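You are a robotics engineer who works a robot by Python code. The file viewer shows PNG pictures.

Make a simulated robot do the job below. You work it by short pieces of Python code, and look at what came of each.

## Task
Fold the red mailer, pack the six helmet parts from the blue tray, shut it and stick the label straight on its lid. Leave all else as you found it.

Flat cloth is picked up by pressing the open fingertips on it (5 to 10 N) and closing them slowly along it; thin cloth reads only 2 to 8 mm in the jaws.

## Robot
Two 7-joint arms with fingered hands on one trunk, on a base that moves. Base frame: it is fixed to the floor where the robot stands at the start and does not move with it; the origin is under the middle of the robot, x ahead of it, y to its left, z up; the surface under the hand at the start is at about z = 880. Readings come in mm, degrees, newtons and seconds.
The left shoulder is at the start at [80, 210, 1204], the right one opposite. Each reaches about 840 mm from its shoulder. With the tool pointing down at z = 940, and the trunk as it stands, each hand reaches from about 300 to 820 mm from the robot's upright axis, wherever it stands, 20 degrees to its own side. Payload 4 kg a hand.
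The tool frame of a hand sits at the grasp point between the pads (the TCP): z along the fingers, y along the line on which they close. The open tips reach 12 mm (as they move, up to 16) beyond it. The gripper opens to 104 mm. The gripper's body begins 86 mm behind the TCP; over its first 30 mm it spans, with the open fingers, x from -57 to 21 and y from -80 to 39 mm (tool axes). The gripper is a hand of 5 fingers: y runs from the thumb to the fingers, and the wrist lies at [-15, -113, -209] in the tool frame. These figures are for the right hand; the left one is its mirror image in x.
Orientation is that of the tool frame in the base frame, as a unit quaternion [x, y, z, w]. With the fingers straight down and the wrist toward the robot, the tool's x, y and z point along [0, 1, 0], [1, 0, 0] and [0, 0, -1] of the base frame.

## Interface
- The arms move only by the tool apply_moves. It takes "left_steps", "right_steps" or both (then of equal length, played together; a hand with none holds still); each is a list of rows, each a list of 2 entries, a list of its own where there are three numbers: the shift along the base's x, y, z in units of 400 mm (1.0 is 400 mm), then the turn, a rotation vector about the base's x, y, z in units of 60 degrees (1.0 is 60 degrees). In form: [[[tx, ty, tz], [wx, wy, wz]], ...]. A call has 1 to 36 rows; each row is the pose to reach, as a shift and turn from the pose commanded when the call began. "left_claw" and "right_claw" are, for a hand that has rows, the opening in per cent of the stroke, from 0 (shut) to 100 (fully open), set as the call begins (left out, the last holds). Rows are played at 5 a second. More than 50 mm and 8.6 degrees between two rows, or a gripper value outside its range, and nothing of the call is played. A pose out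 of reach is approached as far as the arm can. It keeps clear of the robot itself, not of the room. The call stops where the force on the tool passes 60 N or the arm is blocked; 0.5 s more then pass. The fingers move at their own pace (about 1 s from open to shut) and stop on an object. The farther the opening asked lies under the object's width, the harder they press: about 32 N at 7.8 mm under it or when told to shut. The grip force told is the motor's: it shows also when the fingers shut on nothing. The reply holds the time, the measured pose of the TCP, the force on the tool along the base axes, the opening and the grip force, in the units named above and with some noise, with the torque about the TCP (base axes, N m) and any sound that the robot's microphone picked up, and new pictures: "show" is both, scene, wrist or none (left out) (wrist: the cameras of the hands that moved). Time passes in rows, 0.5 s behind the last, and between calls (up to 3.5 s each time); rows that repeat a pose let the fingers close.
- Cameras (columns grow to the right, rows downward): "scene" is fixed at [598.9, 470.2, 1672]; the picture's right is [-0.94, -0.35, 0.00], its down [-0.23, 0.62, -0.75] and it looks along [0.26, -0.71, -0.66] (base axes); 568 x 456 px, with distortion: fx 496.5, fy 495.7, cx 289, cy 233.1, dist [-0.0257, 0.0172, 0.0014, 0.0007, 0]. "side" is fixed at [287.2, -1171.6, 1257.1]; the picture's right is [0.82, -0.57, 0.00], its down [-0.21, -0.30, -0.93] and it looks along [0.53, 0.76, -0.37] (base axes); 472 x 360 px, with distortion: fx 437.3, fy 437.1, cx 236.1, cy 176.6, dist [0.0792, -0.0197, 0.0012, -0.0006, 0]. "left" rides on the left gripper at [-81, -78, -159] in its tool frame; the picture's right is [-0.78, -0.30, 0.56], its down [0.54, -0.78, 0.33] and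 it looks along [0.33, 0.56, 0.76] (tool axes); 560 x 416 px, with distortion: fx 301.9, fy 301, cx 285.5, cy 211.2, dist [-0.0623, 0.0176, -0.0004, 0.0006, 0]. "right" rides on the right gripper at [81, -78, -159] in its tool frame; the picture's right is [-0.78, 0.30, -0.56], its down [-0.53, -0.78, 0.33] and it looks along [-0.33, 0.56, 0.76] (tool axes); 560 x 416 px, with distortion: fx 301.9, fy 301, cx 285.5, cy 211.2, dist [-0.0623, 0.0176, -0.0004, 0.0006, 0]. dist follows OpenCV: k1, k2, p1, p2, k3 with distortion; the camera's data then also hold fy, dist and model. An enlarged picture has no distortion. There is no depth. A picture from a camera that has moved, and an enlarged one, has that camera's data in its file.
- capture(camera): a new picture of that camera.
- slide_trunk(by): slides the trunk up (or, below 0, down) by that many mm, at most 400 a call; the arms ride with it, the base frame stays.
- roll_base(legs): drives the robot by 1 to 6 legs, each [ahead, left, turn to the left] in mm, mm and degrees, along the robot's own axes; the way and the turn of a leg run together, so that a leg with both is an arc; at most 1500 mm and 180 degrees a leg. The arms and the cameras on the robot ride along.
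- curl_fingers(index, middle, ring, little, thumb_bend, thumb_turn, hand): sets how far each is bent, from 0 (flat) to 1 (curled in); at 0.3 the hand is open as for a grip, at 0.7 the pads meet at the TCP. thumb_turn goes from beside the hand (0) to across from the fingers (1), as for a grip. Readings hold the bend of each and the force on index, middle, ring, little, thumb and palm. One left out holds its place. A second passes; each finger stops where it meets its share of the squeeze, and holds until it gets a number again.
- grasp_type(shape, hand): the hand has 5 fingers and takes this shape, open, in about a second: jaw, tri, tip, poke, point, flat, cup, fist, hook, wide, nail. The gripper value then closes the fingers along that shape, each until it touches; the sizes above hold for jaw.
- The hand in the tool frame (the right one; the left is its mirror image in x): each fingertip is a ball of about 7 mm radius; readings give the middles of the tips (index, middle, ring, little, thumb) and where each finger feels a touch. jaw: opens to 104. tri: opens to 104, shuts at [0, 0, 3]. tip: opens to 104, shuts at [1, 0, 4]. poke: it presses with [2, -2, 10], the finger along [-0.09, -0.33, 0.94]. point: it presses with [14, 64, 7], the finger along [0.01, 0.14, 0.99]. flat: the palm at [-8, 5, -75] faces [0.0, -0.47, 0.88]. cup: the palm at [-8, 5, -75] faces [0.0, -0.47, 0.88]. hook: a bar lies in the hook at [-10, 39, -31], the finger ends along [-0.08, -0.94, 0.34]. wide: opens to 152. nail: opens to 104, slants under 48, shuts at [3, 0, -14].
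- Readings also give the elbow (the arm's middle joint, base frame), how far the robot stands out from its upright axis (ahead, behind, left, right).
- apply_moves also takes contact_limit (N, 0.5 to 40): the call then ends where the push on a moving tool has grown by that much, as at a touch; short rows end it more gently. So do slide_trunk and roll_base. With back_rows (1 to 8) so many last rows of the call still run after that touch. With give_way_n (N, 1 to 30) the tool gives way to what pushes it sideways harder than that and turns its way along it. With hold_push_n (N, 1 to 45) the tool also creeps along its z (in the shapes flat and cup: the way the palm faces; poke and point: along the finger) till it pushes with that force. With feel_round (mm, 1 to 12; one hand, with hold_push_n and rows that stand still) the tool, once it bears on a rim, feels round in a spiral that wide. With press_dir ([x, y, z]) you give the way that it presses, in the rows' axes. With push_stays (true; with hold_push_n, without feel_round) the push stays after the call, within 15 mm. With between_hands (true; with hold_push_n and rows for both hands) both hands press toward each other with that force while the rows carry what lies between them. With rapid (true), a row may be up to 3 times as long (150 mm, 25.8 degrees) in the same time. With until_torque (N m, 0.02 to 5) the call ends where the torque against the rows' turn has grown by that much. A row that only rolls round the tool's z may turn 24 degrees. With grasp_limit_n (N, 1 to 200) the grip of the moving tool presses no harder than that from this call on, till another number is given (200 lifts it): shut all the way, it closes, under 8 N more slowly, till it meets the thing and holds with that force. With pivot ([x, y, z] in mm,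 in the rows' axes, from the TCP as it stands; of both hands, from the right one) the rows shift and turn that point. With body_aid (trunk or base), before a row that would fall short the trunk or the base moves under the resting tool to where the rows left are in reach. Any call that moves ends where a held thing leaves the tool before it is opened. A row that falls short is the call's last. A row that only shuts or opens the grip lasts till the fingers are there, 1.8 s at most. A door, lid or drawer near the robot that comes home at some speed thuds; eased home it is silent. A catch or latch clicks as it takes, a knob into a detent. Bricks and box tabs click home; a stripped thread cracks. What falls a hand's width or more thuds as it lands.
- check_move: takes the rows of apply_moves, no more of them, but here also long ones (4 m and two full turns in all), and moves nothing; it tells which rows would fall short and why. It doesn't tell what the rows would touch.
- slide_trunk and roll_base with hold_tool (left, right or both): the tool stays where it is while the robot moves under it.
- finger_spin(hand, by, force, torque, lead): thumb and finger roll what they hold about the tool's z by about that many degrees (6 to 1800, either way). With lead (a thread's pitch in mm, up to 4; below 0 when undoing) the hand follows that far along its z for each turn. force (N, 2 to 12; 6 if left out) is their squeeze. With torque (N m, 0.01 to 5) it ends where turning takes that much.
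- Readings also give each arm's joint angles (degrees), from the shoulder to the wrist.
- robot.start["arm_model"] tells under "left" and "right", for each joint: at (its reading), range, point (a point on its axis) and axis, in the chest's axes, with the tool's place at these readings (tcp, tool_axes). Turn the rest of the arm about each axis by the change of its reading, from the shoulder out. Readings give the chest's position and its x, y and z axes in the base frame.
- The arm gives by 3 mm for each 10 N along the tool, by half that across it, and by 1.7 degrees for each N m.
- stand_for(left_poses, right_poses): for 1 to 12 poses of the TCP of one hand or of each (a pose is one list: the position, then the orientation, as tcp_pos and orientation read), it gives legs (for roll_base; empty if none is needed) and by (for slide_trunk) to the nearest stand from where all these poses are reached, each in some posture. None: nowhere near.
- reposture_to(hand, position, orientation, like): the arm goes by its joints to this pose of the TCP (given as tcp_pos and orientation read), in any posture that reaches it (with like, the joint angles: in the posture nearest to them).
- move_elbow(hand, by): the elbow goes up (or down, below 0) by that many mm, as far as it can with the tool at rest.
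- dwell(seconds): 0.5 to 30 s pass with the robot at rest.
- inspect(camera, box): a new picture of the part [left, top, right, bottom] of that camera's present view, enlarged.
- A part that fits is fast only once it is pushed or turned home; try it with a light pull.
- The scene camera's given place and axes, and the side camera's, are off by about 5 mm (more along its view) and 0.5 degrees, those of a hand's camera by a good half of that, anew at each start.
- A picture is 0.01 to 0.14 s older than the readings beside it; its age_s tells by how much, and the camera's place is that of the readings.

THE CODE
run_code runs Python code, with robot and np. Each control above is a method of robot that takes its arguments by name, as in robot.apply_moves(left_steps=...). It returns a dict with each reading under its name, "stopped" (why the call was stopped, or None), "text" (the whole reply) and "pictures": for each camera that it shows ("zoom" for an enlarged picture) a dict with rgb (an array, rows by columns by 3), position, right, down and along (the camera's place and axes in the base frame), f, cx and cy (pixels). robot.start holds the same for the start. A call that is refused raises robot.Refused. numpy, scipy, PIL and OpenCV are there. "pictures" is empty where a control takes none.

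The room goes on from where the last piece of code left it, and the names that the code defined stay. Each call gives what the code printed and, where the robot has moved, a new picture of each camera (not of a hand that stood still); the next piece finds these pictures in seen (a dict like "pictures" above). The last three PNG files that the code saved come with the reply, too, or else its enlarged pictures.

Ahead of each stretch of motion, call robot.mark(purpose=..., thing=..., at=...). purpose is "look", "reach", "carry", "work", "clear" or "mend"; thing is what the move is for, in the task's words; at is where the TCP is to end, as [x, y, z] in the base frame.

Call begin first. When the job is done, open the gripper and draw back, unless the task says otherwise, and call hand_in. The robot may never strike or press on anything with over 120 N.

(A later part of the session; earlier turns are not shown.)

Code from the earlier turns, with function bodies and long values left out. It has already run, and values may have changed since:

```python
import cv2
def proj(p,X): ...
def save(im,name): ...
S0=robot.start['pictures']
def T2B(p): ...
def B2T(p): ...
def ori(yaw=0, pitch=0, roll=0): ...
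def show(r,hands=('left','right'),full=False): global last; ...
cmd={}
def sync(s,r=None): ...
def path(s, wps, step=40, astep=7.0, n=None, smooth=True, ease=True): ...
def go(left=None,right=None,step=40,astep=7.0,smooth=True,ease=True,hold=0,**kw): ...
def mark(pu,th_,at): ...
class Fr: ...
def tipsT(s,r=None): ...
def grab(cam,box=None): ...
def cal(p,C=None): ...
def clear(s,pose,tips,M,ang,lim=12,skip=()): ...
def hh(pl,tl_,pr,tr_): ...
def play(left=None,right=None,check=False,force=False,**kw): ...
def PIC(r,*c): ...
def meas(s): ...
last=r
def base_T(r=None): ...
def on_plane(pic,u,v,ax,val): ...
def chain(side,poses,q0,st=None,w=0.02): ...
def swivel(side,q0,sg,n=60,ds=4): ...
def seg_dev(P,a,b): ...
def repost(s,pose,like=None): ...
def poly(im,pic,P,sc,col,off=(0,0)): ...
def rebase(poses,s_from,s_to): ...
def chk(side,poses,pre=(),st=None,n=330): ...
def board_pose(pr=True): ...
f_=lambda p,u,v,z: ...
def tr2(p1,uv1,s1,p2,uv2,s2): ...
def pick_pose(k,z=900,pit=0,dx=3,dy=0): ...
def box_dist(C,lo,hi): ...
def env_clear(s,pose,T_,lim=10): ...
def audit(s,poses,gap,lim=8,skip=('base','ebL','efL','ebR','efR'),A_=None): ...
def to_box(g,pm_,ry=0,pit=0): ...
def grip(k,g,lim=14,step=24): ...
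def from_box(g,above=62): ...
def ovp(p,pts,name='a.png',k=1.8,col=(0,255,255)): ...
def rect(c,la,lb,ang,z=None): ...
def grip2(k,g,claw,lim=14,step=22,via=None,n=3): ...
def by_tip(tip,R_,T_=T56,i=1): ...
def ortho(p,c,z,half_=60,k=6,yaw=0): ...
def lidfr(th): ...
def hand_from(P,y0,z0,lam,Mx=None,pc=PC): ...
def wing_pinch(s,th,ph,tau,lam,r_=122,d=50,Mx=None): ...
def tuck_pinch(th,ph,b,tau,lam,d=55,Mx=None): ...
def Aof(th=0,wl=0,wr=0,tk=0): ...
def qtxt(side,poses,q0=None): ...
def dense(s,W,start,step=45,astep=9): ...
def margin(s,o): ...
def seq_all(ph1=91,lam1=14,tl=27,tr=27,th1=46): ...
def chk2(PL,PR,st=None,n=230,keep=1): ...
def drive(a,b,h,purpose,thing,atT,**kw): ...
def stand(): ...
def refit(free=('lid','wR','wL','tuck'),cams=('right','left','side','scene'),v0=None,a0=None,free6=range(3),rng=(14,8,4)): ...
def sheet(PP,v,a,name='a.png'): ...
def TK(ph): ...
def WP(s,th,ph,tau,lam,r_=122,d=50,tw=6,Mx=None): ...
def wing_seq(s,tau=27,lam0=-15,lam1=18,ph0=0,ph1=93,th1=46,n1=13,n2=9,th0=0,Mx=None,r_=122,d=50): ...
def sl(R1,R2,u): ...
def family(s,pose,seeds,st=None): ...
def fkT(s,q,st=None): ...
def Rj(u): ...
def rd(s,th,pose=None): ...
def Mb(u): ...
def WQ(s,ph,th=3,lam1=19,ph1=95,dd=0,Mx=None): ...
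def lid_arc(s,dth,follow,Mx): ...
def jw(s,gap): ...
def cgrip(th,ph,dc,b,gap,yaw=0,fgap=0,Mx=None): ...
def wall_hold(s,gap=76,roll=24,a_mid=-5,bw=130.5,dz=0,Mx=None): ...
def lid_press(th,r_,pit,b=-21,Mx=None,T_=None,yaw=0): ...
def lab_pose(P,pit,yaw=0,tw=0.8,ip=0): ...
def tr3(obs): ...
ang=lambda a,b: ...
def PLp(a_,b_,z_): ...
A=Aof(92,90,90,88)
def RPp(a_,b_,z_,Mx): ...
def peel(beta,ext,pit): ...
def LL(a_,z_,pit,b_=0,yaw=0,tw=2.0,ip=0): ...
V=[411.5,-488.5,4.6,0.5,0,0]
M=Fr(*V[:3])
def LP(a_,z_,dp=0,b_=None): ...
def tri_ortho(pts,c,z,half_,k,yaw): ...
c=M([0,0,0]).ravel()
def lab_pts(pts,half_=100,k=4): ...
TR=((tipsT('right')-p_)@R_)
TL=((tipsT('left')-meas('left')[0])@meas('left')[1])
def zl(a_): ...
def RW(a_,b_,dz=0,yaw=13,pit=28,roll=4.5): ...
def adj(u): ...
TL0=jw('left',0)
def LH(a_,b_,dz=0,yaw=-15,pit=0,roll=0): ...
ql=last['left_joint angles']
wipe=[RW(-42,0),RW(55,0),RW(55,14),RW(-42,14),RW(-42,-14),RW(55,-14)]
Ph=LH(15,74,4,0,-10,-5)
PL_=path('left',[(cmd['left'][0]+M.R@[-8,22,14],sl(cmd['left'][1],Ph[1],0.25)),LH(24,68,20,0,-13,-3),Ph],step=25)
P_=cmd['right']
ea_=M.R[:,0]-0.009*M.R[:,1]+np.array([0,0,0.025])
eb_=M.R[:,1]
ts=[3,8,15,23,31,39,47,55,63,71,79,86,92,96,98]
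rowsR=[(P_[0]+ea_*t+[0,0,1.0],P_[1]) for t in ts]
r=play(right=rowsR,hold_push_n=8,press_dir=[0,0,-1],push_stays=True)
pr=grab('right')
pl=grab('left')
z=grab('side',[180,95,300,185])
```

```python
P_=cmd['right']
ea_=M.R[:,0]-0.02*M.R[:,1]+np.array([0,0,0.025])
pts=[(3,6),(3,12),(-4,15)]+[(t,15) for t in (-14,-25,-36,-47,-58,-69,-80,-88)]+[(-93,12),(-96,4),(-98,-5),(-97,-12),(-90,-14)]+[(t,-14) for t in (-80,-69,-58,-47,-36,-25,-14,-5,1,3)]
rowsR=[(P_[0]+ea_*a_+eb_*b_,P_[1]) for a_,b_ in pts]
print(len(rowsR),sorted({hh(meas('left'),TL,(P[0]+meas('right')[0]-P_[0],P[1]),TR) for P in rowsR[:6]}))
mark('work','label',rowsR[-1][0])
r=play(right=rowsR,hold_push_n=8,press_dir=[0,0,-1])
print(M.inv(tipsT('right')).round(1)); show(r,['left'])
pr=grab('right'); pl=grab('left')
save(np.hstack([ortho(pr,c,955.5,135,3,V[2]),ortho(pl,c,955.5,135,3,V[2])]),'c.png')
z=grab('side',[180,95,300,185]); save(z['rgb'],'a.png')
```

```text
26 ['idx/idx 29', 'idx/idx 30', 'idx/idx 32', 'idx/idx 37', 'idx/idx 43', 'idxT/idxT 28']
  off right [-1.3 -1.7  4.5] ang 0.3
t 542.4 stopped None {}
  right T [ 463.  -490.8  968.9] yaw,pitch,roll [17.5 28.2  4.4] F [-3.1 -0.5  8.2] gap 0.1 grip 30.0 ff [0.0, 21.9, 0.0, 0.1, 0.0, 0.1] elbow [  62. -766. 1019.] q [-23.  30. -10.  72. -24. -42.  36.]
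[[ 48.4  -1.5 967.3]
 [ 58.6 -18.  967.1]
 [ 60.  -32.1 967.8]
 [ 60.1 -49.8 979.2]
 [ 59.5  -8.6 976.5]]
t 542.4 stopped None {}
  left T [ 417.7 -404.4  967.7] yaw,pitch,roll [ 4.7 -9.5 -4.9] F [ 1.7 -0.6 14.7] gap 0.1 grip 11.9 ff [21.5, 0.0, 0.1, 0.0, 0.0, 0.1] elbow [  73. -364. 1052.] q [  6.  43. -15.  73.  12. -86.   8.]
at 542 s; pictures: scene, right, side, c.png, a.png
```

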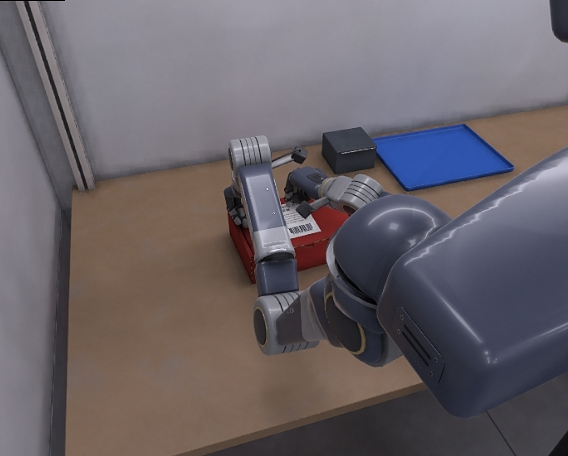

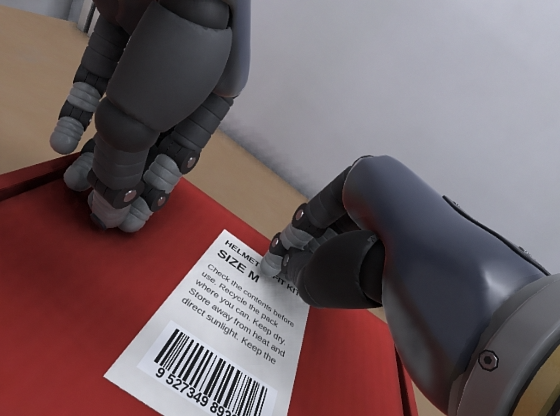

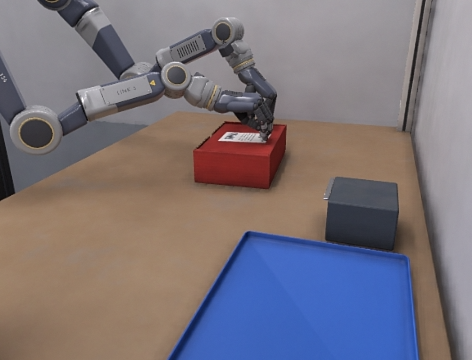

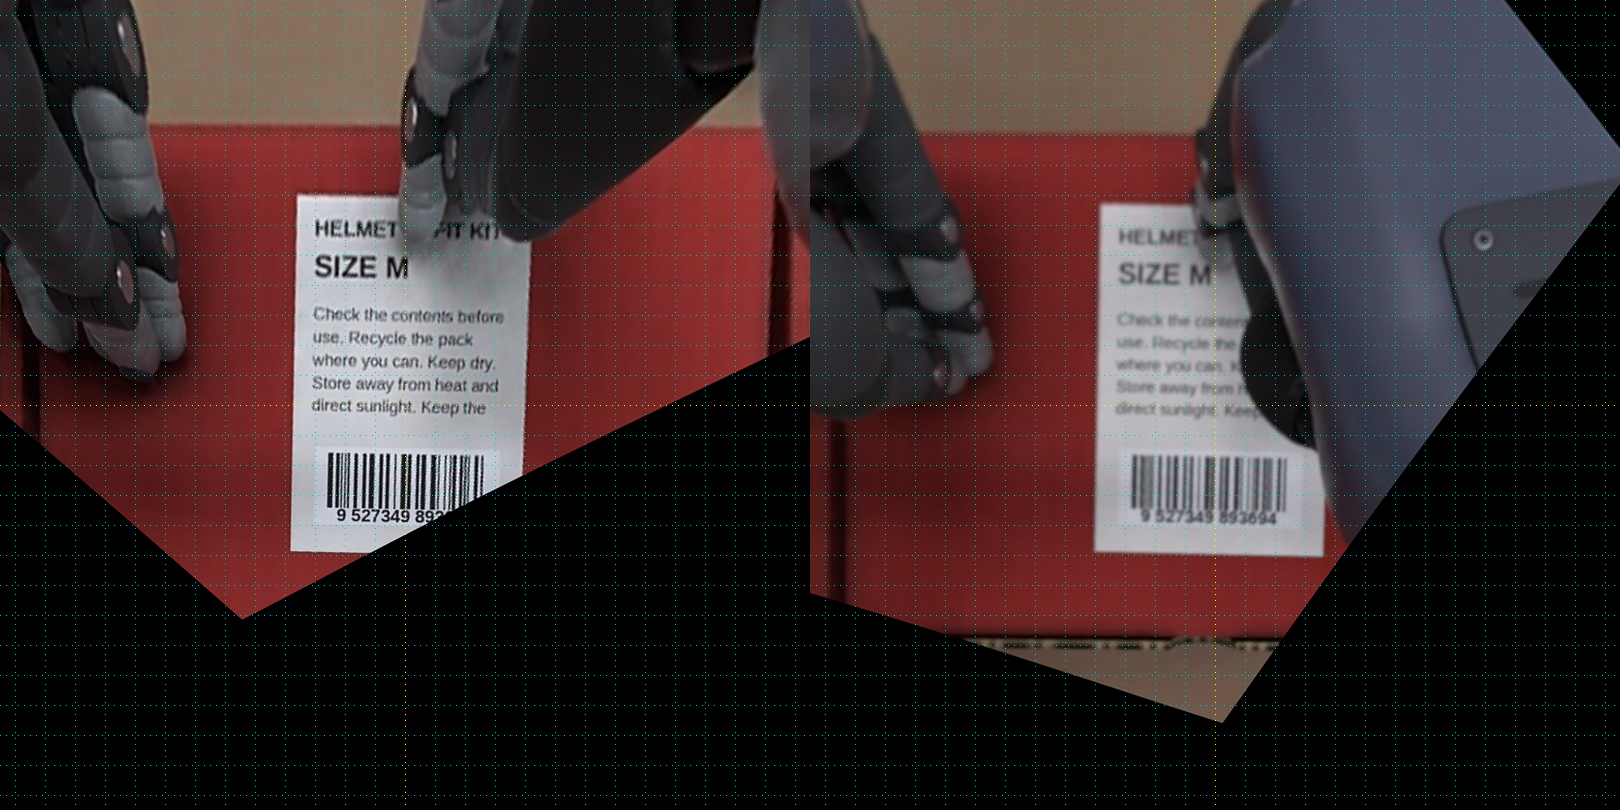

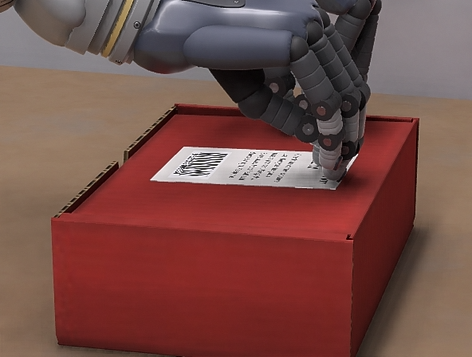

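```python
names=[k for k in globals() if not k.startswith('_')]
print(names[-330:])
for k in ('BG1','BM1','BG0','BM0'):
    if k in globals(): print(k,globals()[k])
print(B2T([0,0,0]), B2T([598.9,470.2,1672]), stand())
```

```text
['res_', 'on_plane', 'tT', 'pivpose', 'PV', 'dl', 'lf', 'base_c', 'W_', 'hp', 'hingepose', 'ti', 'qa', 'qb', 'PB', 'q2', 'V0', 'Rq', 'qm', 'RW', 'both', 'pl_', 'n', 'g0', 'pM', 'carry_wps', 'CW', 'u', 'best', 'F', 'TLs', 'm_', 'hh_', 'tb', 'LHOLD', 'remap', 'M0', 'WP', 'x1', 'x2', 'x3', 'x4', 'Y0', 'ry', 'chain', 'swivel', 'o_', 'qc', 'ret', 'ch', 'q1_', 'tgt', 'seed', 'q2_', 'Pq', 'tr_', 'rng_', 'cands', 'seg_dev', 't0', 'Es', 'pos', 'E', 'qE', 'S_', 'qS', 'P_t', 'dv', 'sk', 'Ss', 'seenS', 'c2', 'F_', 'cl', 'sm', 'o0', 'repost', 'G1', 'w0', 'bT', 'zd', 'ze', 'BTL', 'BTR', 'BBL', 's0', 'd0', 'pl0', 'poly', 'rebase', 'chk', 'uB', 'nB', 'dB', 'gB', 'RX', 'SB', 'park', 'parkR', 'RX2', 'preB', 'Rm', 'l0', 'l1', 'lg', 'endL', 's0_', 's1_', 'RC0', 'ZT0', 'ZL0', 'ZLab0', 'board_pose', 'BG0', 'BTL2', 'BFL2', 'BG1', 'BM1', 'ZS1', 'ZS2', 'ZS3', 'ZR1', 'ZSc', 'tr2', 'IT', 'sv', 'rv', 'P4', 'cup_r', 'cup_s', 'Q', 'via', 'it', 'pm_', 'pick_pose', 'gy', 'preY', 'ZP', 'RC1', 'ZLab1', 'box_dist', 'env_clear', 'audit', 'to_box', 'grip', 'CWy', 'pS', 'from_box', 'gO', 'ovp', 'rect', 'grip2', 'CWo', 'T56', 'by_tip', 'yb', 'GW', 'TT', 'P1', 'gG', 'CWg', 'gW', 'yw', 'rl', 'wr', 'ims', 'CWw', 'gC', 'CWc', 'gY', 'CWy2', 'lidfr', 'H0', 'PC', 'hand_from', 'wing_pinch', 'tuck_pinch', 'Aof', 'qtxt', 'tau', 'wing_seq', 'TS', 'SL', 'SL2', 'SR', 'SR2', 'S2', 'preL', 'preR', 'PR', 'PL', 'dense', 'margin', 'st0', 'upR', 'preT', 'outT', 'lat', 'hd', 'start', 'seq_all', 'chk2', 'ph1', 'lam1', 'pBox', 'drive', 'nxt', 'pC', 'WR', 'WL', 'refit', 'v0', 'PP', 'pc_', 'Roff', 'TK', 'a0',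 'sheet', 'Rc_', 'family', 'fkT', 'qg', 'Rj', 'WQ', 'rd', 'RD', 'phs', 'M_old', 'Mb', 'ths', 'Mh', 'TPS', 'lid_arc', 'dth', 'fo', 'ds', 'jw', 'cgrip', 'ph', 'dc', 'fg', 'brentq', 'tip', 'C0', 'pcM', 'wall_hold', 'HL', 'keys', 'T50', 'lid_press', 'cs', 'LC', 'u1', 'u2', 'lab_pose', 'gL', 'put', 'W2', 'hovL', 'C_', 't2', 'zL', 'FLc', 'FRc', 'NLc', 'ex', 'ip', 'tr3', 'BL', 'BR', 'e_now', 'e_to', 'dR', 'off', 'cen', 'bP', 'LP', 'TL0', 'cenL', 'PLp', 'Rb', 'T16', 'br', 'TLc', 'TRc', 'c1', 'pCz', 'gT', 'TR_', 'Rl_', 'pr_0', 'Mn', 'T0', 'RPp', 'Lq', 'beta', 'P0', 'r0', 'peel', 'PCL', 'LL', 'TRn', 'fin', 'NL', 'NR', 'FLb', 'FRb', 'BRb', 'tri_ortho', 'zLz', 'zRz', 'c_', 'fn', 'pc', 'lab_pts', 'adj', 'rowsL', 'fz', 'ps_', 'el', 'PR_', 'PL_', 'LH', 'ql', 'wipe', 'Ph', 'ea_', 'eb_', 'ts', 'rowsR']
BG1 (array([  315.2, -1329.6,  1124. ]), array([[ 0.1,  1. , -0.2],
       [ 1. , -0.1,  0. ],
       [-0. , -0.2, -1. ]]))
BM1 (array([  314. , -1331.4,  1125.6]), array([[ 0.1,  1. , -0.2],
       [ 1. , -0.1,  0. ],
       [ 0. , -0.2, -1. ]]))
BG0 (array([ 437.2, -884.6, 1124. ]), array([[ 0.1,  1. , -0.2],
       [ 1. , -0.1,  0. ],
       [ 0. , -0.2, -1. ]]))
[-391.1 -979.9    0. ] [-398.2 -218.5 1672. ] (np.float64(-163.48311929604233), np.float64(-636.4485130041833), np.float64(7.299999999999997), 1285.0)
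at 542 s; pictures: none, as the robot has not moved
```

```python
for k in ('BTL','BTR','BBL','BTL2','BFL2','uB','nB','dB','gB','RX','RX2','preB','park','parkR'): print(k,globals()[k])
print(S0.keys() if isinstance(S0,dict) else type(S0), type(PIC), list(PIC.keys()) if isinstance(PIC,dict) else '')
ps=grab('side'); pc=grab('scene')
save(np.hstack([S0['scene']['rgb'][:456],np.pad(S0['side']['rgb'],((0,96),(0,0),(0,0)))]),'a.png')
print(last['robot x, y, heading'],last['stands out'])
```

```text
BTL [ 481.8 -742.2 1146. ]
BTR [  382.4 -1148.   1146. ]
BBL [ 523.5 -752.6  882.8]
BTL2 [  387.9 -1197.4  1146. ]
BFL2 [  251.6 -1137.4   881. ]
uB [0.2 1.  0. ]
nB [ 1.  -0.2  0. ]
dB [-0.5  0.1 -0.9]
gB [ 437.2 -884.6 1124. ]
RX [(array([   0.7, -565. ,  950. ]), array([[-1. ,  0.1, -0.2],
       [ 0.1,  1. ,  0.1],
       [ 0.2,  0.1, -1. ]])), (array([ -14.1, -585.9, 1005. ]), array([[-1. ,  0.3, -0. ],
       [ 0.3,  1. ,  0.1],
       [ 0. ,  0.1, -1. ]]))]
RX2 [(array([   0.7, -565. ,  950. ]), array([[-1. ,  0.1, -0.2],
       [ 0.1,  1. ,  0.1],
       [ 0.2,  0.1, -1. ]])), (array([ -14.1, -585.9, 1005. ]), array([[-1. ,  0.3, -0. ],
       [ 0.3,  1. ,  0.1],
       [ 0. ,  0.1, -1. ]])), (array([   5., -690., 1110.]), array([[-0.4,  0.9,  0. ],
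       [ 0.9,  0.4,  0. ],
       [ 0. ,  0. , -1. ]]))]
preB (array([ 437.2, -884.6, 1202. ]), array([[ 0.2,  0.9, -0.2],
       [ 1. , -0.2,  0. ],
       [ 0. , -0.2, -1. ]]))
park [(array([ 300., -900., 1215.]), array([[ 0.1,  1. ,  0.2],
       [ 1. , -0.1, -0. ],
       [ 0. ,  0.2, -1. ]]))]
parkR (array([ -44.9, -797.2, 1199.9]), array([[ 0.4,  0.9, -0.2],
       [ 0.9, -0.4,  0.1],
       [ 0. , -0.2, -1. ]]))
dict_keys(['scene', 'right', 'left', 'side']) <class 'function'> 
[411.0, 29.2, -45.1] [669.0, 270.0, 290.0, 295.0]
at 542 s; pictures: a.png
```

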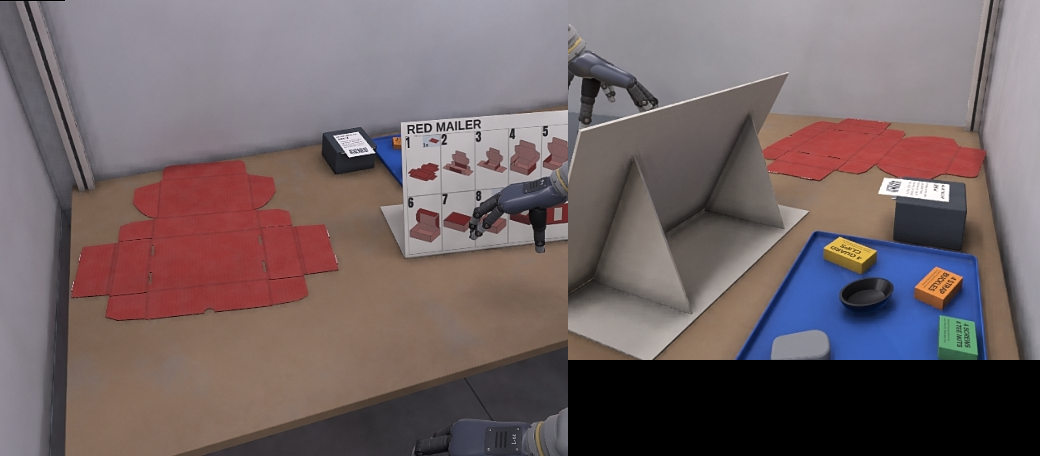

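```python
def bpose(a_,b_,yaw,z=1124,pit=-13): return (np.array([a_,b_,z],float),ori(yaw,pit,0))
ST=(-105,-745,-20,1285)
GB=bpose(315,-1329,-24); GBpre=bpose(315,-1329,-24,1200); GE=bpose(408.6,-878.4,-18)
st_now=stand()
trR=rebase([GBpre],ST,st_now)[0]
Fc=Fr(*st_now[:3]); parkL=(Fc([300,330,1090]).ravel(),Fc.R@ori(5,8,0))
print(trR[0],parkL[0],rebase([parkL],st_now,ST)[0][0])
for s in ('left','right'): print(s,cmd[s][0]-meas(s)[0])
WR_=[(cmd['right'][0]+[0,-3,25],cmd['right'][1]),(np.array([440,-560,1040.]),sl(cmd['right'][1],trR[1],0.2)),trR]
WL_=[(cmd['left'][0]+[-3,0,25],cmd['left'][1]),(np.array([365,-385,1030.]),sl(cmd['left'][1],parkL[1],0.2)),parkL]
PR_=path('right',WR_); PL_=path('left',WL_,n=len(PR_))
cr=chain('right',PR_,last['right_joint angles']); cl_=chain('left',PL_,last['left_joint angles'])
for x in cr[::4]+[cr[-1]]: print('R',x[0].round(0),round(x[1],1),x[3][3].round(0))
for x in cl_[::4]+[cl_[-1]]: print('L',x[0].round(0),round(x[1],1),x[3][3].round(0))
sl_=[GBpre,GB]+[(GB[0]+(GE[0]-GB[0])*u,sl(GB[1],GE[1],u)) for u in np.linspace(0.1,1,10)]+[(GE[0]+[0,0,75],GE[1])]
for x in chain('right',sl_,cr[-1][0],st=ST): print('S',x[0].round(0),round(x[1],1),x[3][3].round(0))
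print(chk2(PL_,PR_))
print(chk('right',sl_,pre=PR_[::3],st=ST))
```

```text
[ 477.6 -962.8 1200. ] [  92.2 -271.  1090. ] [ 289.8 -537.5 1090. ]
left [-0.3 -0.4 -4.6]
right [ 1.   0.3 -2.4]
R [-23.  33. -10.  73. -21. -45.  34.] 0.0 [  67. -763. 1023.]
R [-17.  34.  -7.  90.  -8. -71.  19.] 0.0 [  81. -774. 1027.]
R [ -5.  46.  -0.  94.   1. -96.   4.] 0.0 [ 138. -792. 1064.]
R [   9.   62.    4.   82.    5. -111.   -8.] 0.0 [ 196. -841. 1128.]
R [  20.   76.    4.   60.    4. -112.  -16.] 0.0 [ 219. -897. 1194.]
R [  23.   79.    4.   53.    4. -110.  -18.] 0.0 [ 221. -909. 1211.]
L [  7.  44. -15.  72.  13. -88.   8.] 0.0 [  76. -366. 1058.]
L [ 11.  40. -14.  92.  12. -99.   8.] 0.0 [  53. -358. 1042.]
L [  18.   31.  -12.  115.   12. -109.    3.] 0.0 [   7. -355. 1017.]
L [  43.   24.  -20.  134.   23. -115.   -0.] 0.0 [ -51. -332. 1004.]
L [  78.   20.  -31.  143.   42. -115.   -7.] 0.0 [-117. -330.  998.]
L [  87.   19.  -32.  144.   47. -115.  -10.] 0.0 [-129. -337.  996.]
S [  23.   79.    4.   53.    4. -110.  -18.] 0.0 [  112. -1164.  1211.]
S [  22.   68.    4.   59.    4. -105.  -19.] 0.0 [   98. -1149.  1156.]
S [  18.   65.    3.   67.    4. -108.  -15.] 0.0 [  104. -1129.  1140.]
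S [  13.   62.    2.   72.    3. -111.  -11.] 0.0 [  110. -1108.  1128.]
S [   9.   60.    1.   77.    2. -113.   -6.] 0.0 [  116. -1088.  1119.]
S [   6.   59.   -4.   80.    5. -115.    1.] 0.0 [  116. -1079.  1114.]
S [   9.   60.  -18.   82.   15. -115.   14.] 0.0 [  110. -1096.  1118.]
S [   7.   61.  -24.   83.   18. -115.   22.] 0.0 [  117. -1090.  1123.]
S [   2.   62.  -26.   82.   19. -115.   27.] 0.0 [  129. -1074.  1128.]
S [  -3.   63.  -28.   80.   18. -115.   32.] 0.0 [  141. -1051.  1133.]
S [  -9.   64.  -29.   76.   17. -114.   36.] 0.0 [  153. -1027.  1141.]
S [ -15.   67.  -30.   72.   16. -112.   40.] 0.0 [  163. -1001.  1151.]
S [ -10.   82.  -40.   67.   33. -115.   46.] 0.0 [  184. -1029.  1227.]
left hand would fall short: row 18 (row 18: the arm would meet the robot's body; short by 14.0 mm and 1.0 degrees; the last pose is in reach with the trunk moved by -50.0 mm; with body_aid the robot looks for a place from which th
every row is in reach
at 542 s; pictures: scene, side
```

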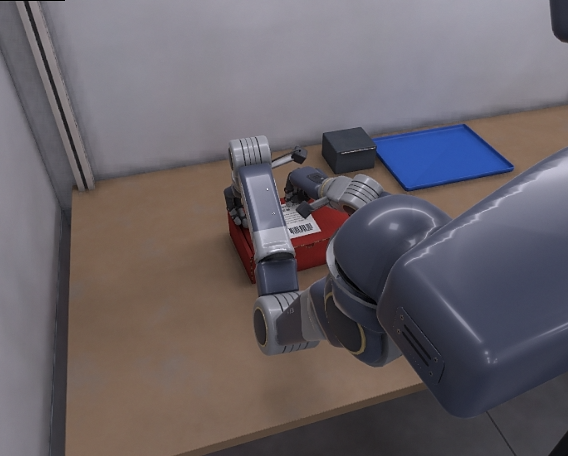

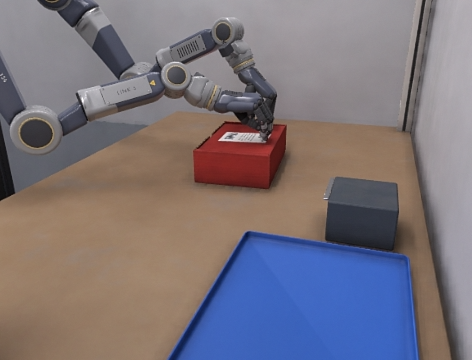

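```python
rng=np.array(robot.start['arm_model']['right']['range'])
sl_=[GBpre,GB]+[(GB[0]+(GE[0]-GB[0])*u,sl(GB[1],GE[1],u)) for u in np.linspace(0.1,1,10)]+[(GE[0]+[0,0,60],GE[1])]
for ST in [(-150,-830,-5,1285),(-170,-860,-5,1285),(-160,-800,-15,1285),(-180,-880,0,1285),(-160,-860,0,1285),(-180,-840,-12,1285),(-160,-830,-5,1345),(-140,-800,-8,1345)]:
    trR=rebase([GBpre],ST,st_now)[0]
    WR_=[(cmd['right'][0]+[0,-3,25],cmd['right'][1]),(np.array([440,-560,1040.]),sl(cmd['right'][1],trR[1],0.2)),trR]
    cr=chain('right',path('right',WR_),last['right_joint angles']); cs_=chain('right',sl_,cr[-1][0],st=ST)
    Q_=np.array([x[0] for x in cr+cs_]); print(ST,trR[0].round(0),'err',round(max(x[1] for x in cr+cs_),1),'margin',np.minimum(Q_-rng[:,0],rng[:,1]-Q_).min(0).round(0))
for pk,o_ in (((380,400,1080),(15,25)),((400,400,1080),(15,20)),((420,380,1090),(10,25)),((360,450,1080),(25,25))):
    parkL=(Fc(pk).ravel(),Fc.R@ori(*o_,0))
    WL_=[(cmd['left'][0]+[-3,0,25],cmd['left'][1]),(np.array([375,-380,1030.]),sl(cmd['left'][1],parkL[1],0.25)),parkL]
    PL_=path('left',WL_); x=chain('left',PL_,last['left_joint angles'])[-1]; print(pk,parkL[0].round(0),x[0].round(0),x[3][3].round(0),chk('left',PL_))
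```

```text
(-150, -830, -5, 1285) [  397. -1025.  1200.] err 0.0 margin [ 63.  44. 103.  45. 116.   0. 135.]
(-170, -860, -5, 1285) [ 410. -991. 1200.] err 0.0 margin [ 65.  44. 107.  48. 119.   0. 138.]
(-160, -800, -15, 1285) [ 477. -946. 1200.] err 0.0 margin [ 78.  46. 137.  50. 143.   2. 138.]
(-180, -880, 0, 1285) [  385. -1019.  1200.] err 0.0 margin [ 65.  43. 101.  44. 113.   0. 137.]
(-160, -860, 0, 1285) [  367. -1041.  1200.] err 0.0 margin [ 62.  43.  97.  42. 109.   0. 131.]
(-180, -840, -12, 1285) [ 465. -934. 1200.] err 0.0 margin [ 76.  42. 137.  42. 143.   1. 137.]
(-160, -830, -5, 1345) [  407. -1023.  1140.] err 0.0 margin [ 77.  59. 125.  46. 142.   0. 138.]
(-140, -800, -8, 1345) [  415. -1027.  1140.] err 0.0 margin [ 79.  59. 137.  47. 143.   0. 138.]
(380, 400, 1080) [ 163. -191. 1080.] [ 45.   5.   9. 133.  33. -84. -25.] [-106. -414.  985.] every row is in reach
(400, 400, 1080) [ 182. -189. 1080.] [ 42.  13.   5. 129.  26. -90. -20.] [ -81. -383.  988.] every row is in reach
(420, 380, 1090) [ 205. -206. 1090.] [ 40.  11.   5. 129.  30. -85. -22.] [ -86. -390.  987.] every row is in reach
(360, 450, 1080) [ 136. -144. 1080.] [ 48.   7.  11. 131.  29. -83. -23.] [-101. -406.  985.] every row is in reach
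at 542 s; pictures: scene, side
```

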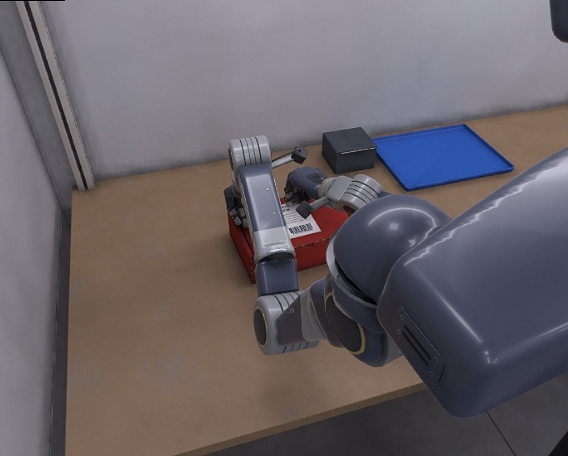

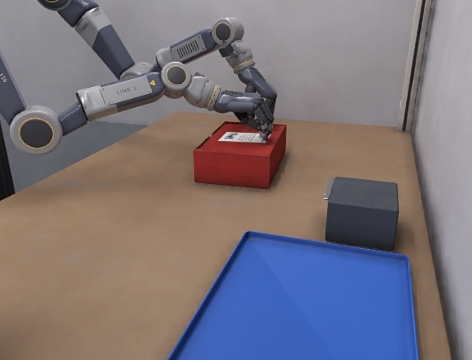

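```python
ST=(-175,-805,-15,1285)
trR=rebase([GBpre],ST,st_now)[0]
parkL=(Fc([375,435,1090]).ravel(),Fc.R@ori(22,22,0))
R1=(np.array([415,-575,1045.]),sl(cmd['right'][1],trR[1],0.15)); L1=(np.array([372,-385,1035.]),sl(cmd['left'][1],parkL[1],0.15))
mark('clear','red mailer',R1[0])
r=go(right=[(cmd['right'][0]+[0,-2,26],cmd['right'][1]),R1],left=[(cmd['left'][0]+[-2,0,26],cmd['left'][1]),L1],step=28)
pr=grab('right'); pl=grab('left')
save(np.hstack([ortho(pr,c,956,140,3,V[2]),ortho(pl,c,956,140,3,V[2])]),'c.png')
z=grab('side',[185,105,295,195]); save(z['rgb'],'a.png')
```

```text
off left [-1.6 -0.6 -6.2] ang 0.5
  off right [-0.4  0.9 -4.7] ang 0.2
t 545.0 stopped None {}
  left T [ 370.4 -385.6 1028.8] yaw,pitch,roll [ 8.2 -5.9 -3.4] F [-0.2  0.8 -0.9] gap 0.1 grip 12.6 ff [0.1, 0.0, 0.1, 0.0, 0.1, 0.1] elbow [  59. -359. 1041.] q [  9.  40. -14.  92.   9. -99.  10.]
  right T [ 414.6 -574.1 1040.3] yaw,pitch,roll [14.4 21.8  4.8] F [0.8 0.2 0. ] gap 0.1 grip 29.7 ff [0.0, 0.1, 0.0, 0.0, 0.0, 0.0] elbow [  47. -781. 1008.] q [-18.  26.  -8.  99. -12. -67.  21.]
at 545 s; pictures: scene, right, left, side, c.png, a.png
```

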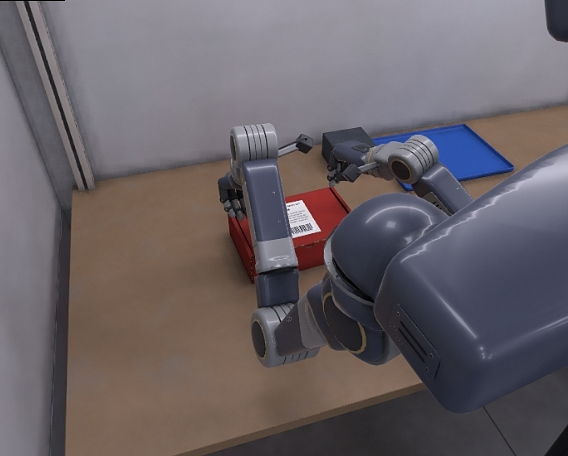

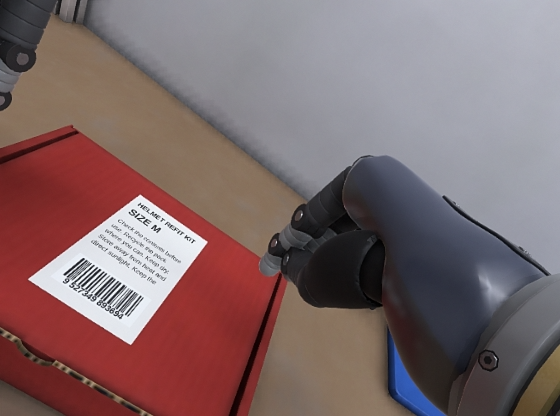

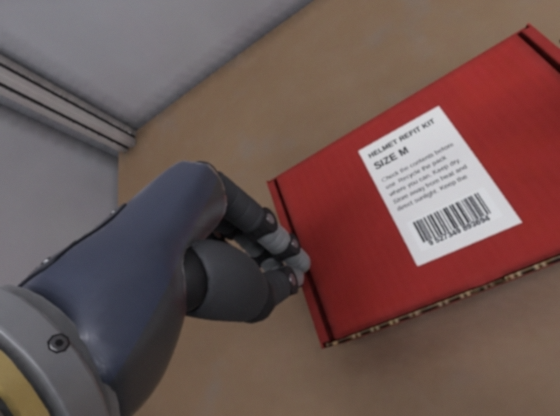

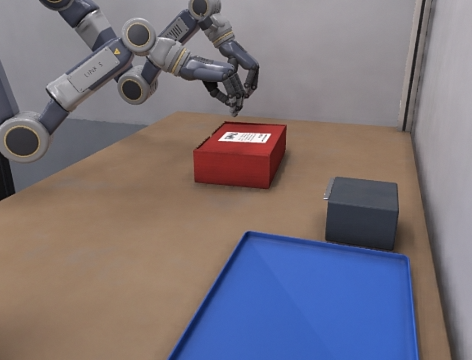

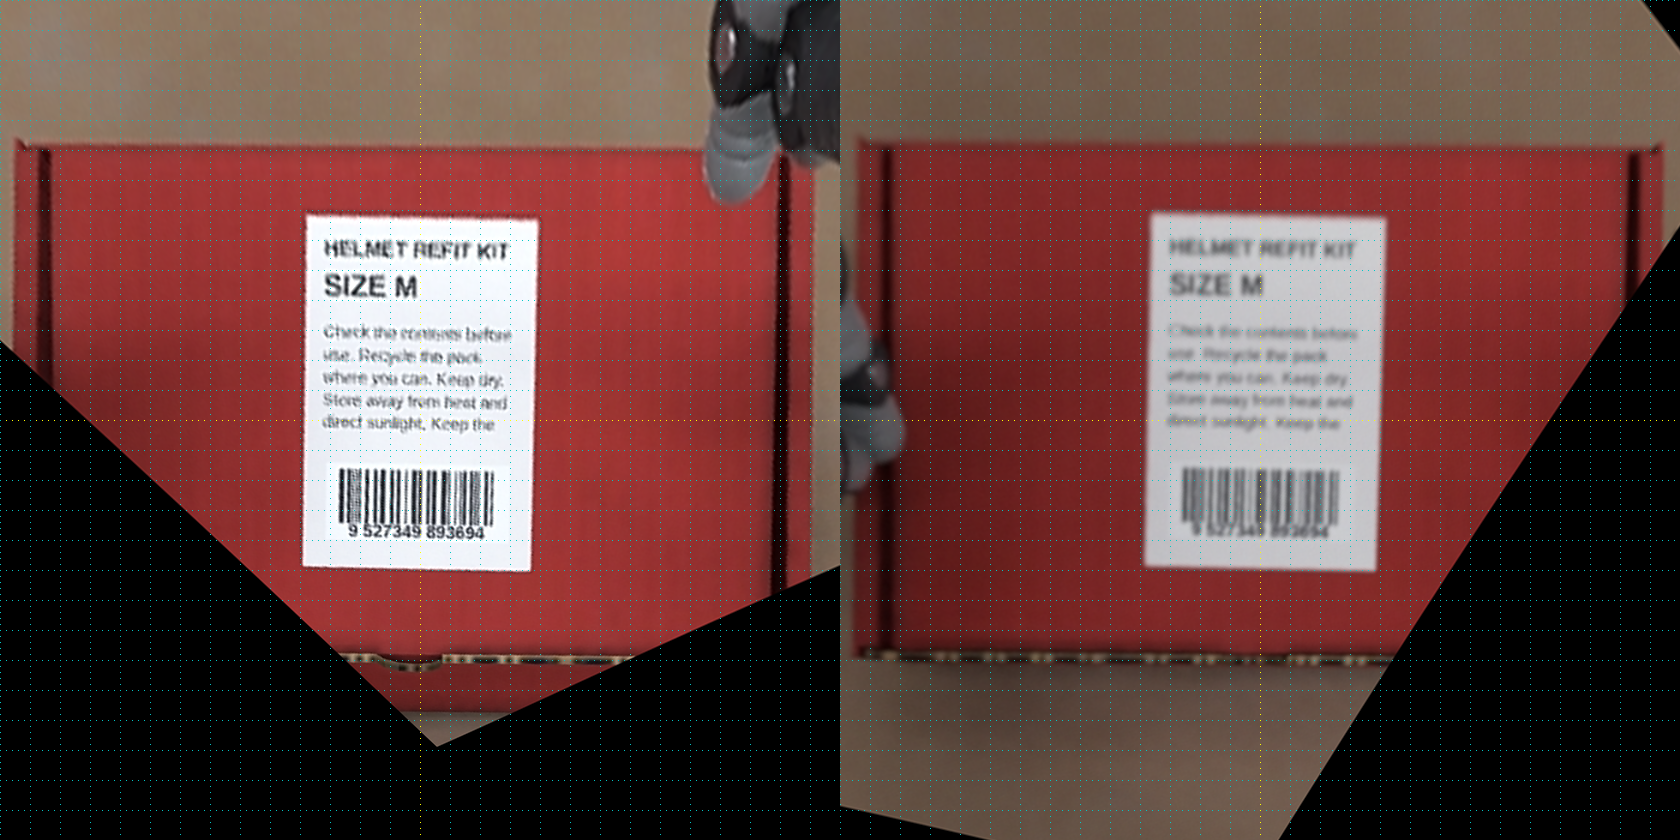

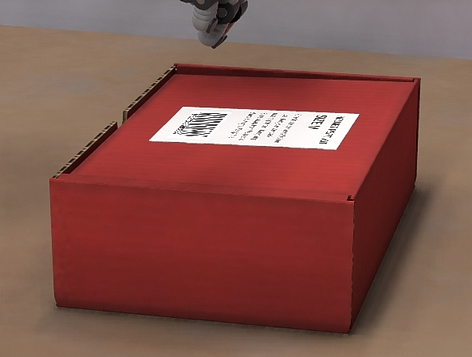

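```python
z=grab('right',[10,180,230,345]); save(z['rgb'],'a.png')
sync('left'); sync('right')
mark('reach','instruction board',trR[0])
r=go(right=[trR],left=[parkL],rc=52,lc=60,grasp_limit_n=200)
print(last['right_fingertips'],last['right_finger_gap'],last['left_finger_gap'])
```

```text
off right [ 2.2 -3.5 -0.1] ang 0.4
t 548.2 stopped None {}
  left T [ 154.3 -155.9 1092.6] yaw,pitch,roll [29.3 22.   0.1] F [-0.6  1.2 -0.6] gap 60.0 grip 0.0 ff [0.1, 0.1, 0.1, 0.0, 0.1, 0.0] elbow [ -78. -374.  988.] q [ 46.  13.  10. 132.  27. -92. -20.]
  right T [ 490.9 -938.8 1199.9] yaw,pitch,roll [ -1.8 -13.4  -0. ] F [ 0.2 -0.1 -0.9] gap 52.2 grip 0.0 ff [0.1, 0.0, 0.0, 0.1, 0.0, 0.0] elbow [ 230. -888. 1213.] q [  20.   80.    4.   54.    1. -110.  -12.]
[[6.2, 33.5, 4.8], [-10.5, 33.7, 4.3], [-27.9, 34.2, 0.6], [-42.3, 36.0, -12.4], [-0.8, -35.2, 3.3]] 52.2 60.0
at 548 s; pictures: scene, right, left, side, a.png
```

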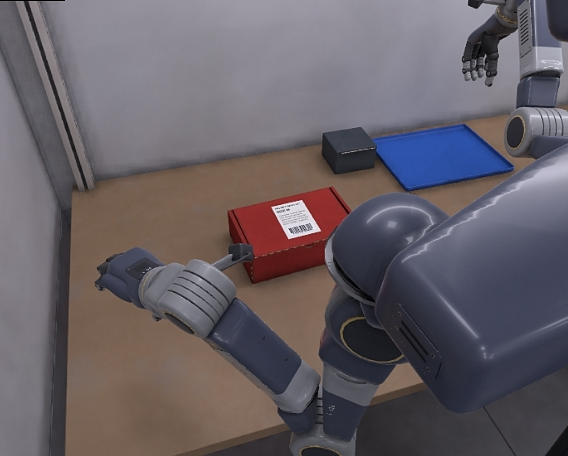

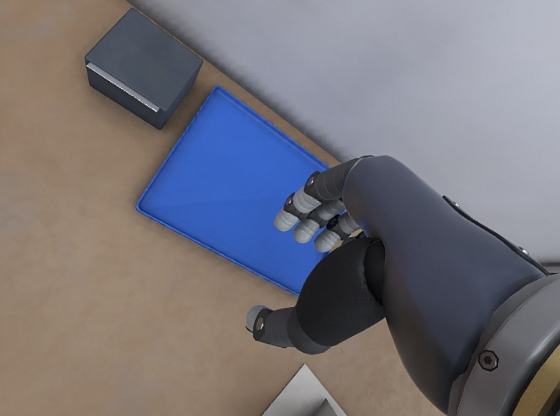

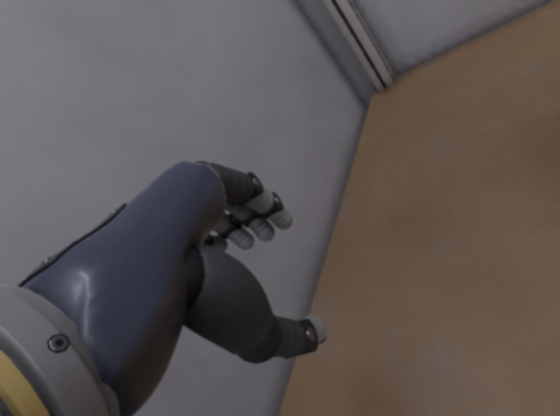

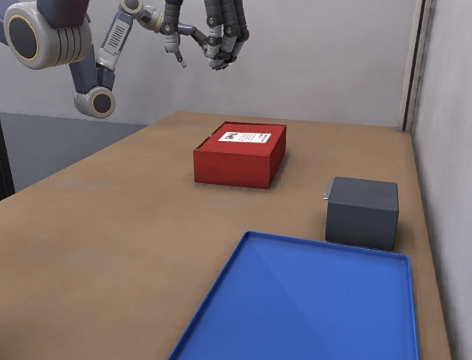

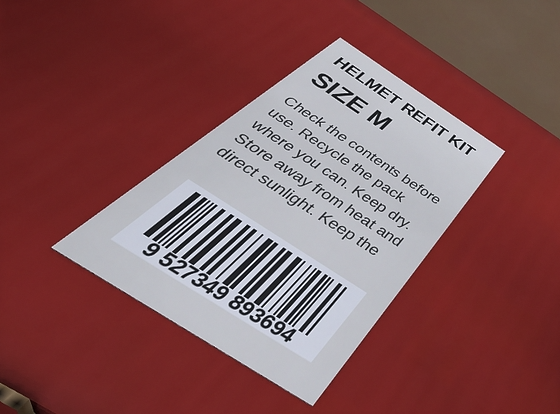

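```python
pr=dict(seen['right']); pr['cam']='right'
try: print(B2T(on_plane(cal(pr),305,365,882)))
except Exception as e: print(e)
r=drive(ST[0],ST[1],ST[2],'reach','instruction board',GBpre[0])
sync('left'); sync('right')
pr=grab('right'); save(cv2.resize(pr['rgb'],None,fx=2,fy=2,interpolation=cv2.INTER_CUBIC),'a.png')
```

```text
on_plane() missing 1 required positional argument: 'val'
t 550.3 stopped None {}
  left T [ 301.5 -485.9 1096. ] yaw,pitch,roll [ 6.4 22.1  0.2] F [ 0.  -0.1  0. ] gap 60.0 grip 0.1 ff [0.1, 0.1, 0.0, 0.0, 0.0, 0.1] elbow [   1. -595.  988.] q [ 46.  13.  10. 132.  27. -92. -20.]
  right T [  306.8 -1338.   1200.9] yaw,pitch,roll [-24.9 -13.3   0.1] F [0.6 0.7 0.2] gap 52.2 grip 0.0 ff [0.1, 0.0, 0.0, 0.0, 0.0, 0.0] elbow [   85. -1187.  1210.] q [  20.   80.    4.   54.    1. -110.  -12.]
[-171.2 -798.6  -15.4 1284.8]
left cmd-meas [ 4.3  7.1 -5.4]
right cmd-meas [ 9.   8.  -0.1]
at 550 s; pictures: scene, right, left, side, a.png
```

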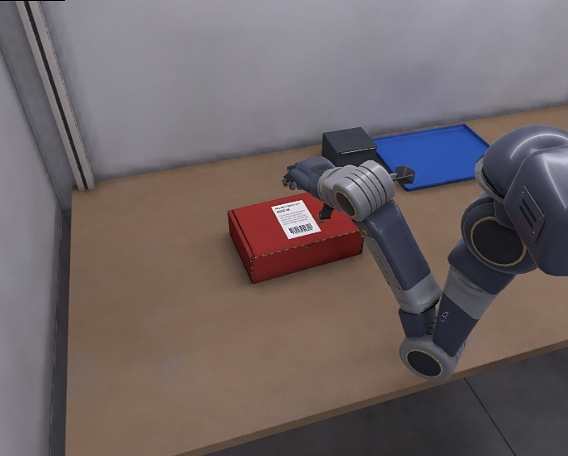

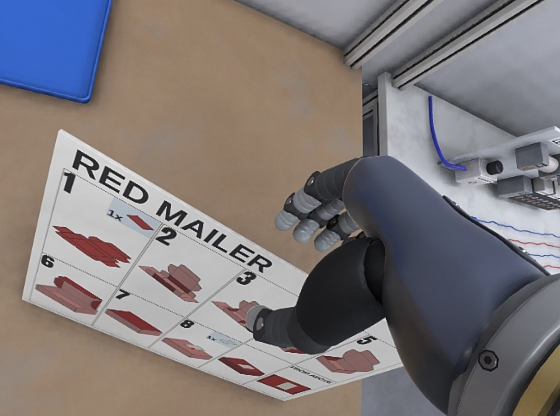

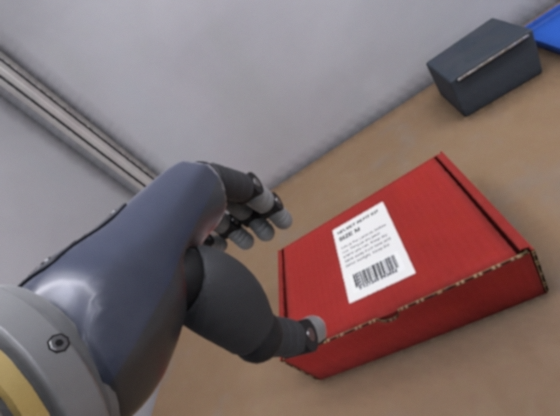

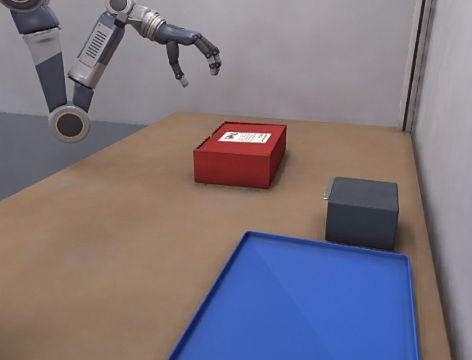

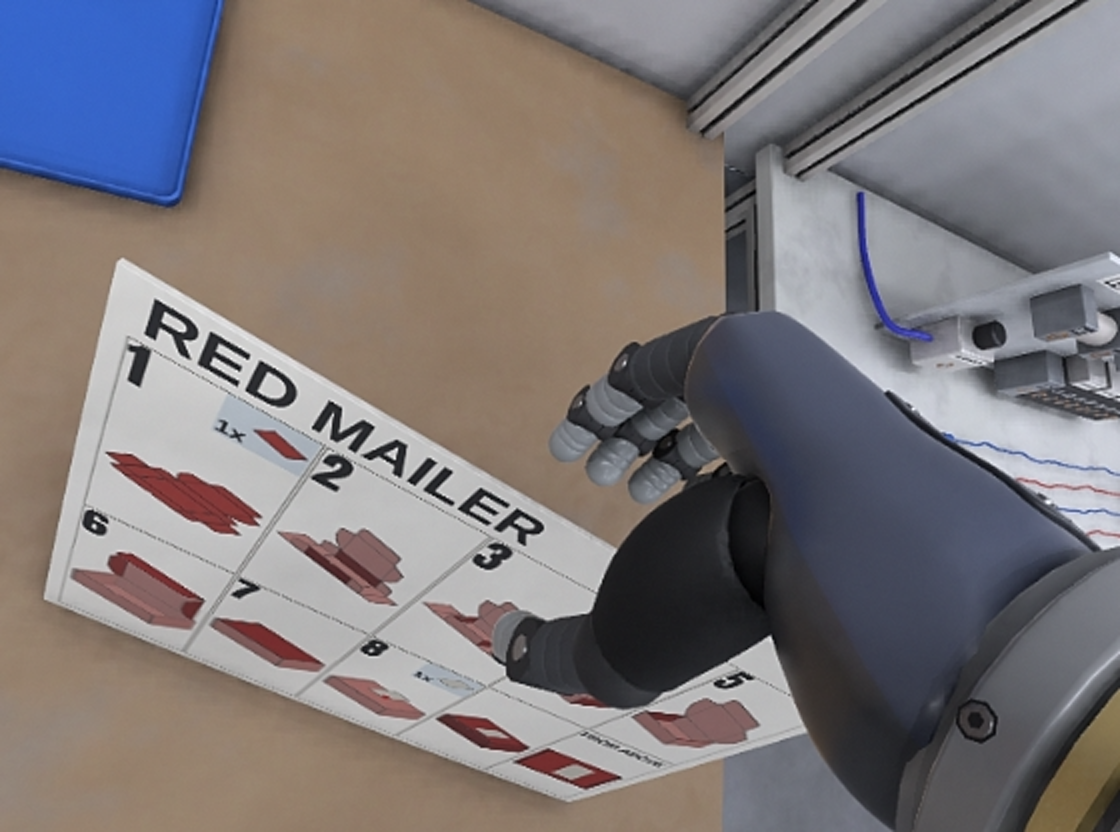

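```python
def onz(pic,u,v,z): return M(on_plane(pic,u,v,2,z)).ravel()
tl_=onz(pr,60,129.5,1146); te_=onz(pr,305,273,1146); fl_=onz(pr,22.5,299,882); fr_=onz(pr,284,400,882)
print(tl_,te_,fl_,fr_,np.degrees(np.arctan2(*(tl_-te_)[[0,1]])),np.degrees(np.arctan2(*(fl_-fr_)[[0,1]])))
print('tray corner',onz(pr,88,101,897))
z=grab('right',[160,320,330,410]); save(z['rgb'],'a.png')
# rectified front face
u_=(tl_-te_); u_[2]=0; u_/=np.linalg.norm(u_); dn=fl_-tl_
k=3; ii,jj=np.mgrid[:310*k,:425*k]
X=tl_+(-u_)*(jj.reshape(-1,1)/k)+dn/np.linalg.norm(dn)*(ii.reshape(-1,1)/k)
uv=proj(cal(z),T2B(X)).astype(np.float32).reshape(310*k,425*k,2)
save(cv2.remap(z['rgb'],uv[...,0],uv[...,1],cv2.INTER_CUBIC)[450:],'b.png')
```

```text
[  386.6 -1197.9  1146. ] [  303.2 -1391.   1146. ] [  247.4 -1138.2   882. ] [   79.  -1525.9   882. ] 23.360050474507705 23.487609125673643
tray corner [  525.4 -1170.1   897. ]
at 550 s; pictures: a.png, b.png
```

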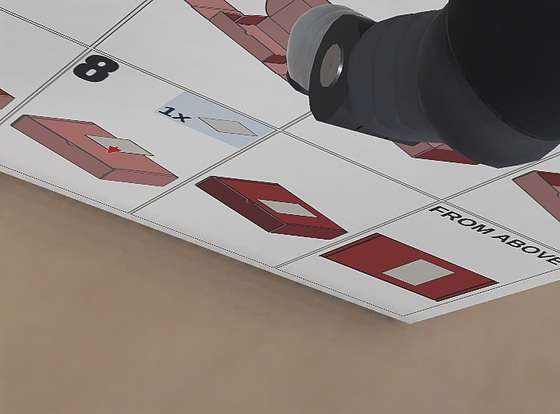

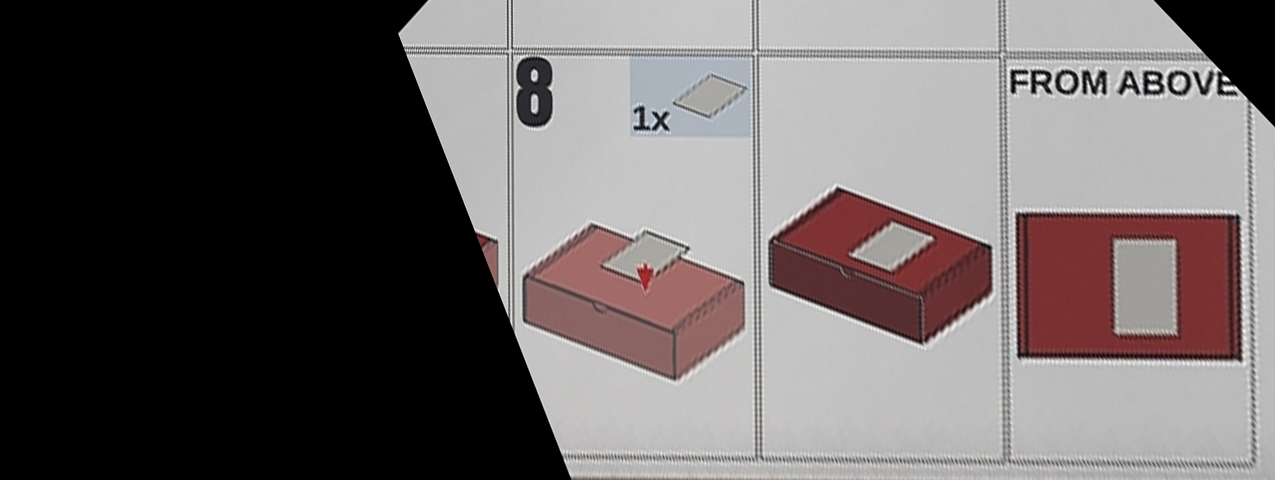

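```python
GB=bpose(315.5,-1330.5,-23.4)
mark('reach','instruction board',GB[0])
r=go(right=[(np.array([316,-1331,1165.]),GB[1]),GB],step=22,show='none')
print(r.get('right_touch'))
P_=cmd['right']
r=play(right=[P_]*2,rc=0); cmd['right']=P_
print(r.get('right_touch'),r['right_wrist_torque'])
```

```text
t 551.6 stopped None {}
  right T [  317.8 -1328.4  1123.4] yaw,pitch,roll [-23.5 -12.8  -0. ] F [ 0.5 -0.6 -0.1] gap 52.2 grip 0.0 ff [0.1, 0.0, 0.0, 0.0, 0.0, 0.0] elbow [   76. -1171.  1159.] q [  18.   69.    4.   59.    1. -104.  -12.]
None
t 554.1 stopped None {}
  right T [  317.2 -1328.3  1123.1] yaw,pitch,roll [-23.3 -13.3   0.1] F [ 0.5 -0.4  0.4] gap 0.1 grip 31.6 ff [16.9, 5.7, 3.6, 3.3, 29.6, 0.1] elbow [   73. -1174.  1158.] q [  18.   69.    4.   58.    1. -104.  -13.]
[[7.0, -0.8, 2.9], [-8.9, -1.1, 2.0], [-26.6, -1.8, -1.4], [-43.4, 2.1, -12.8], [-0.3, -5.2, 3.6]] [0.21, -0.07, 0.14]
at 554 s; pictures: scene, right, side
```

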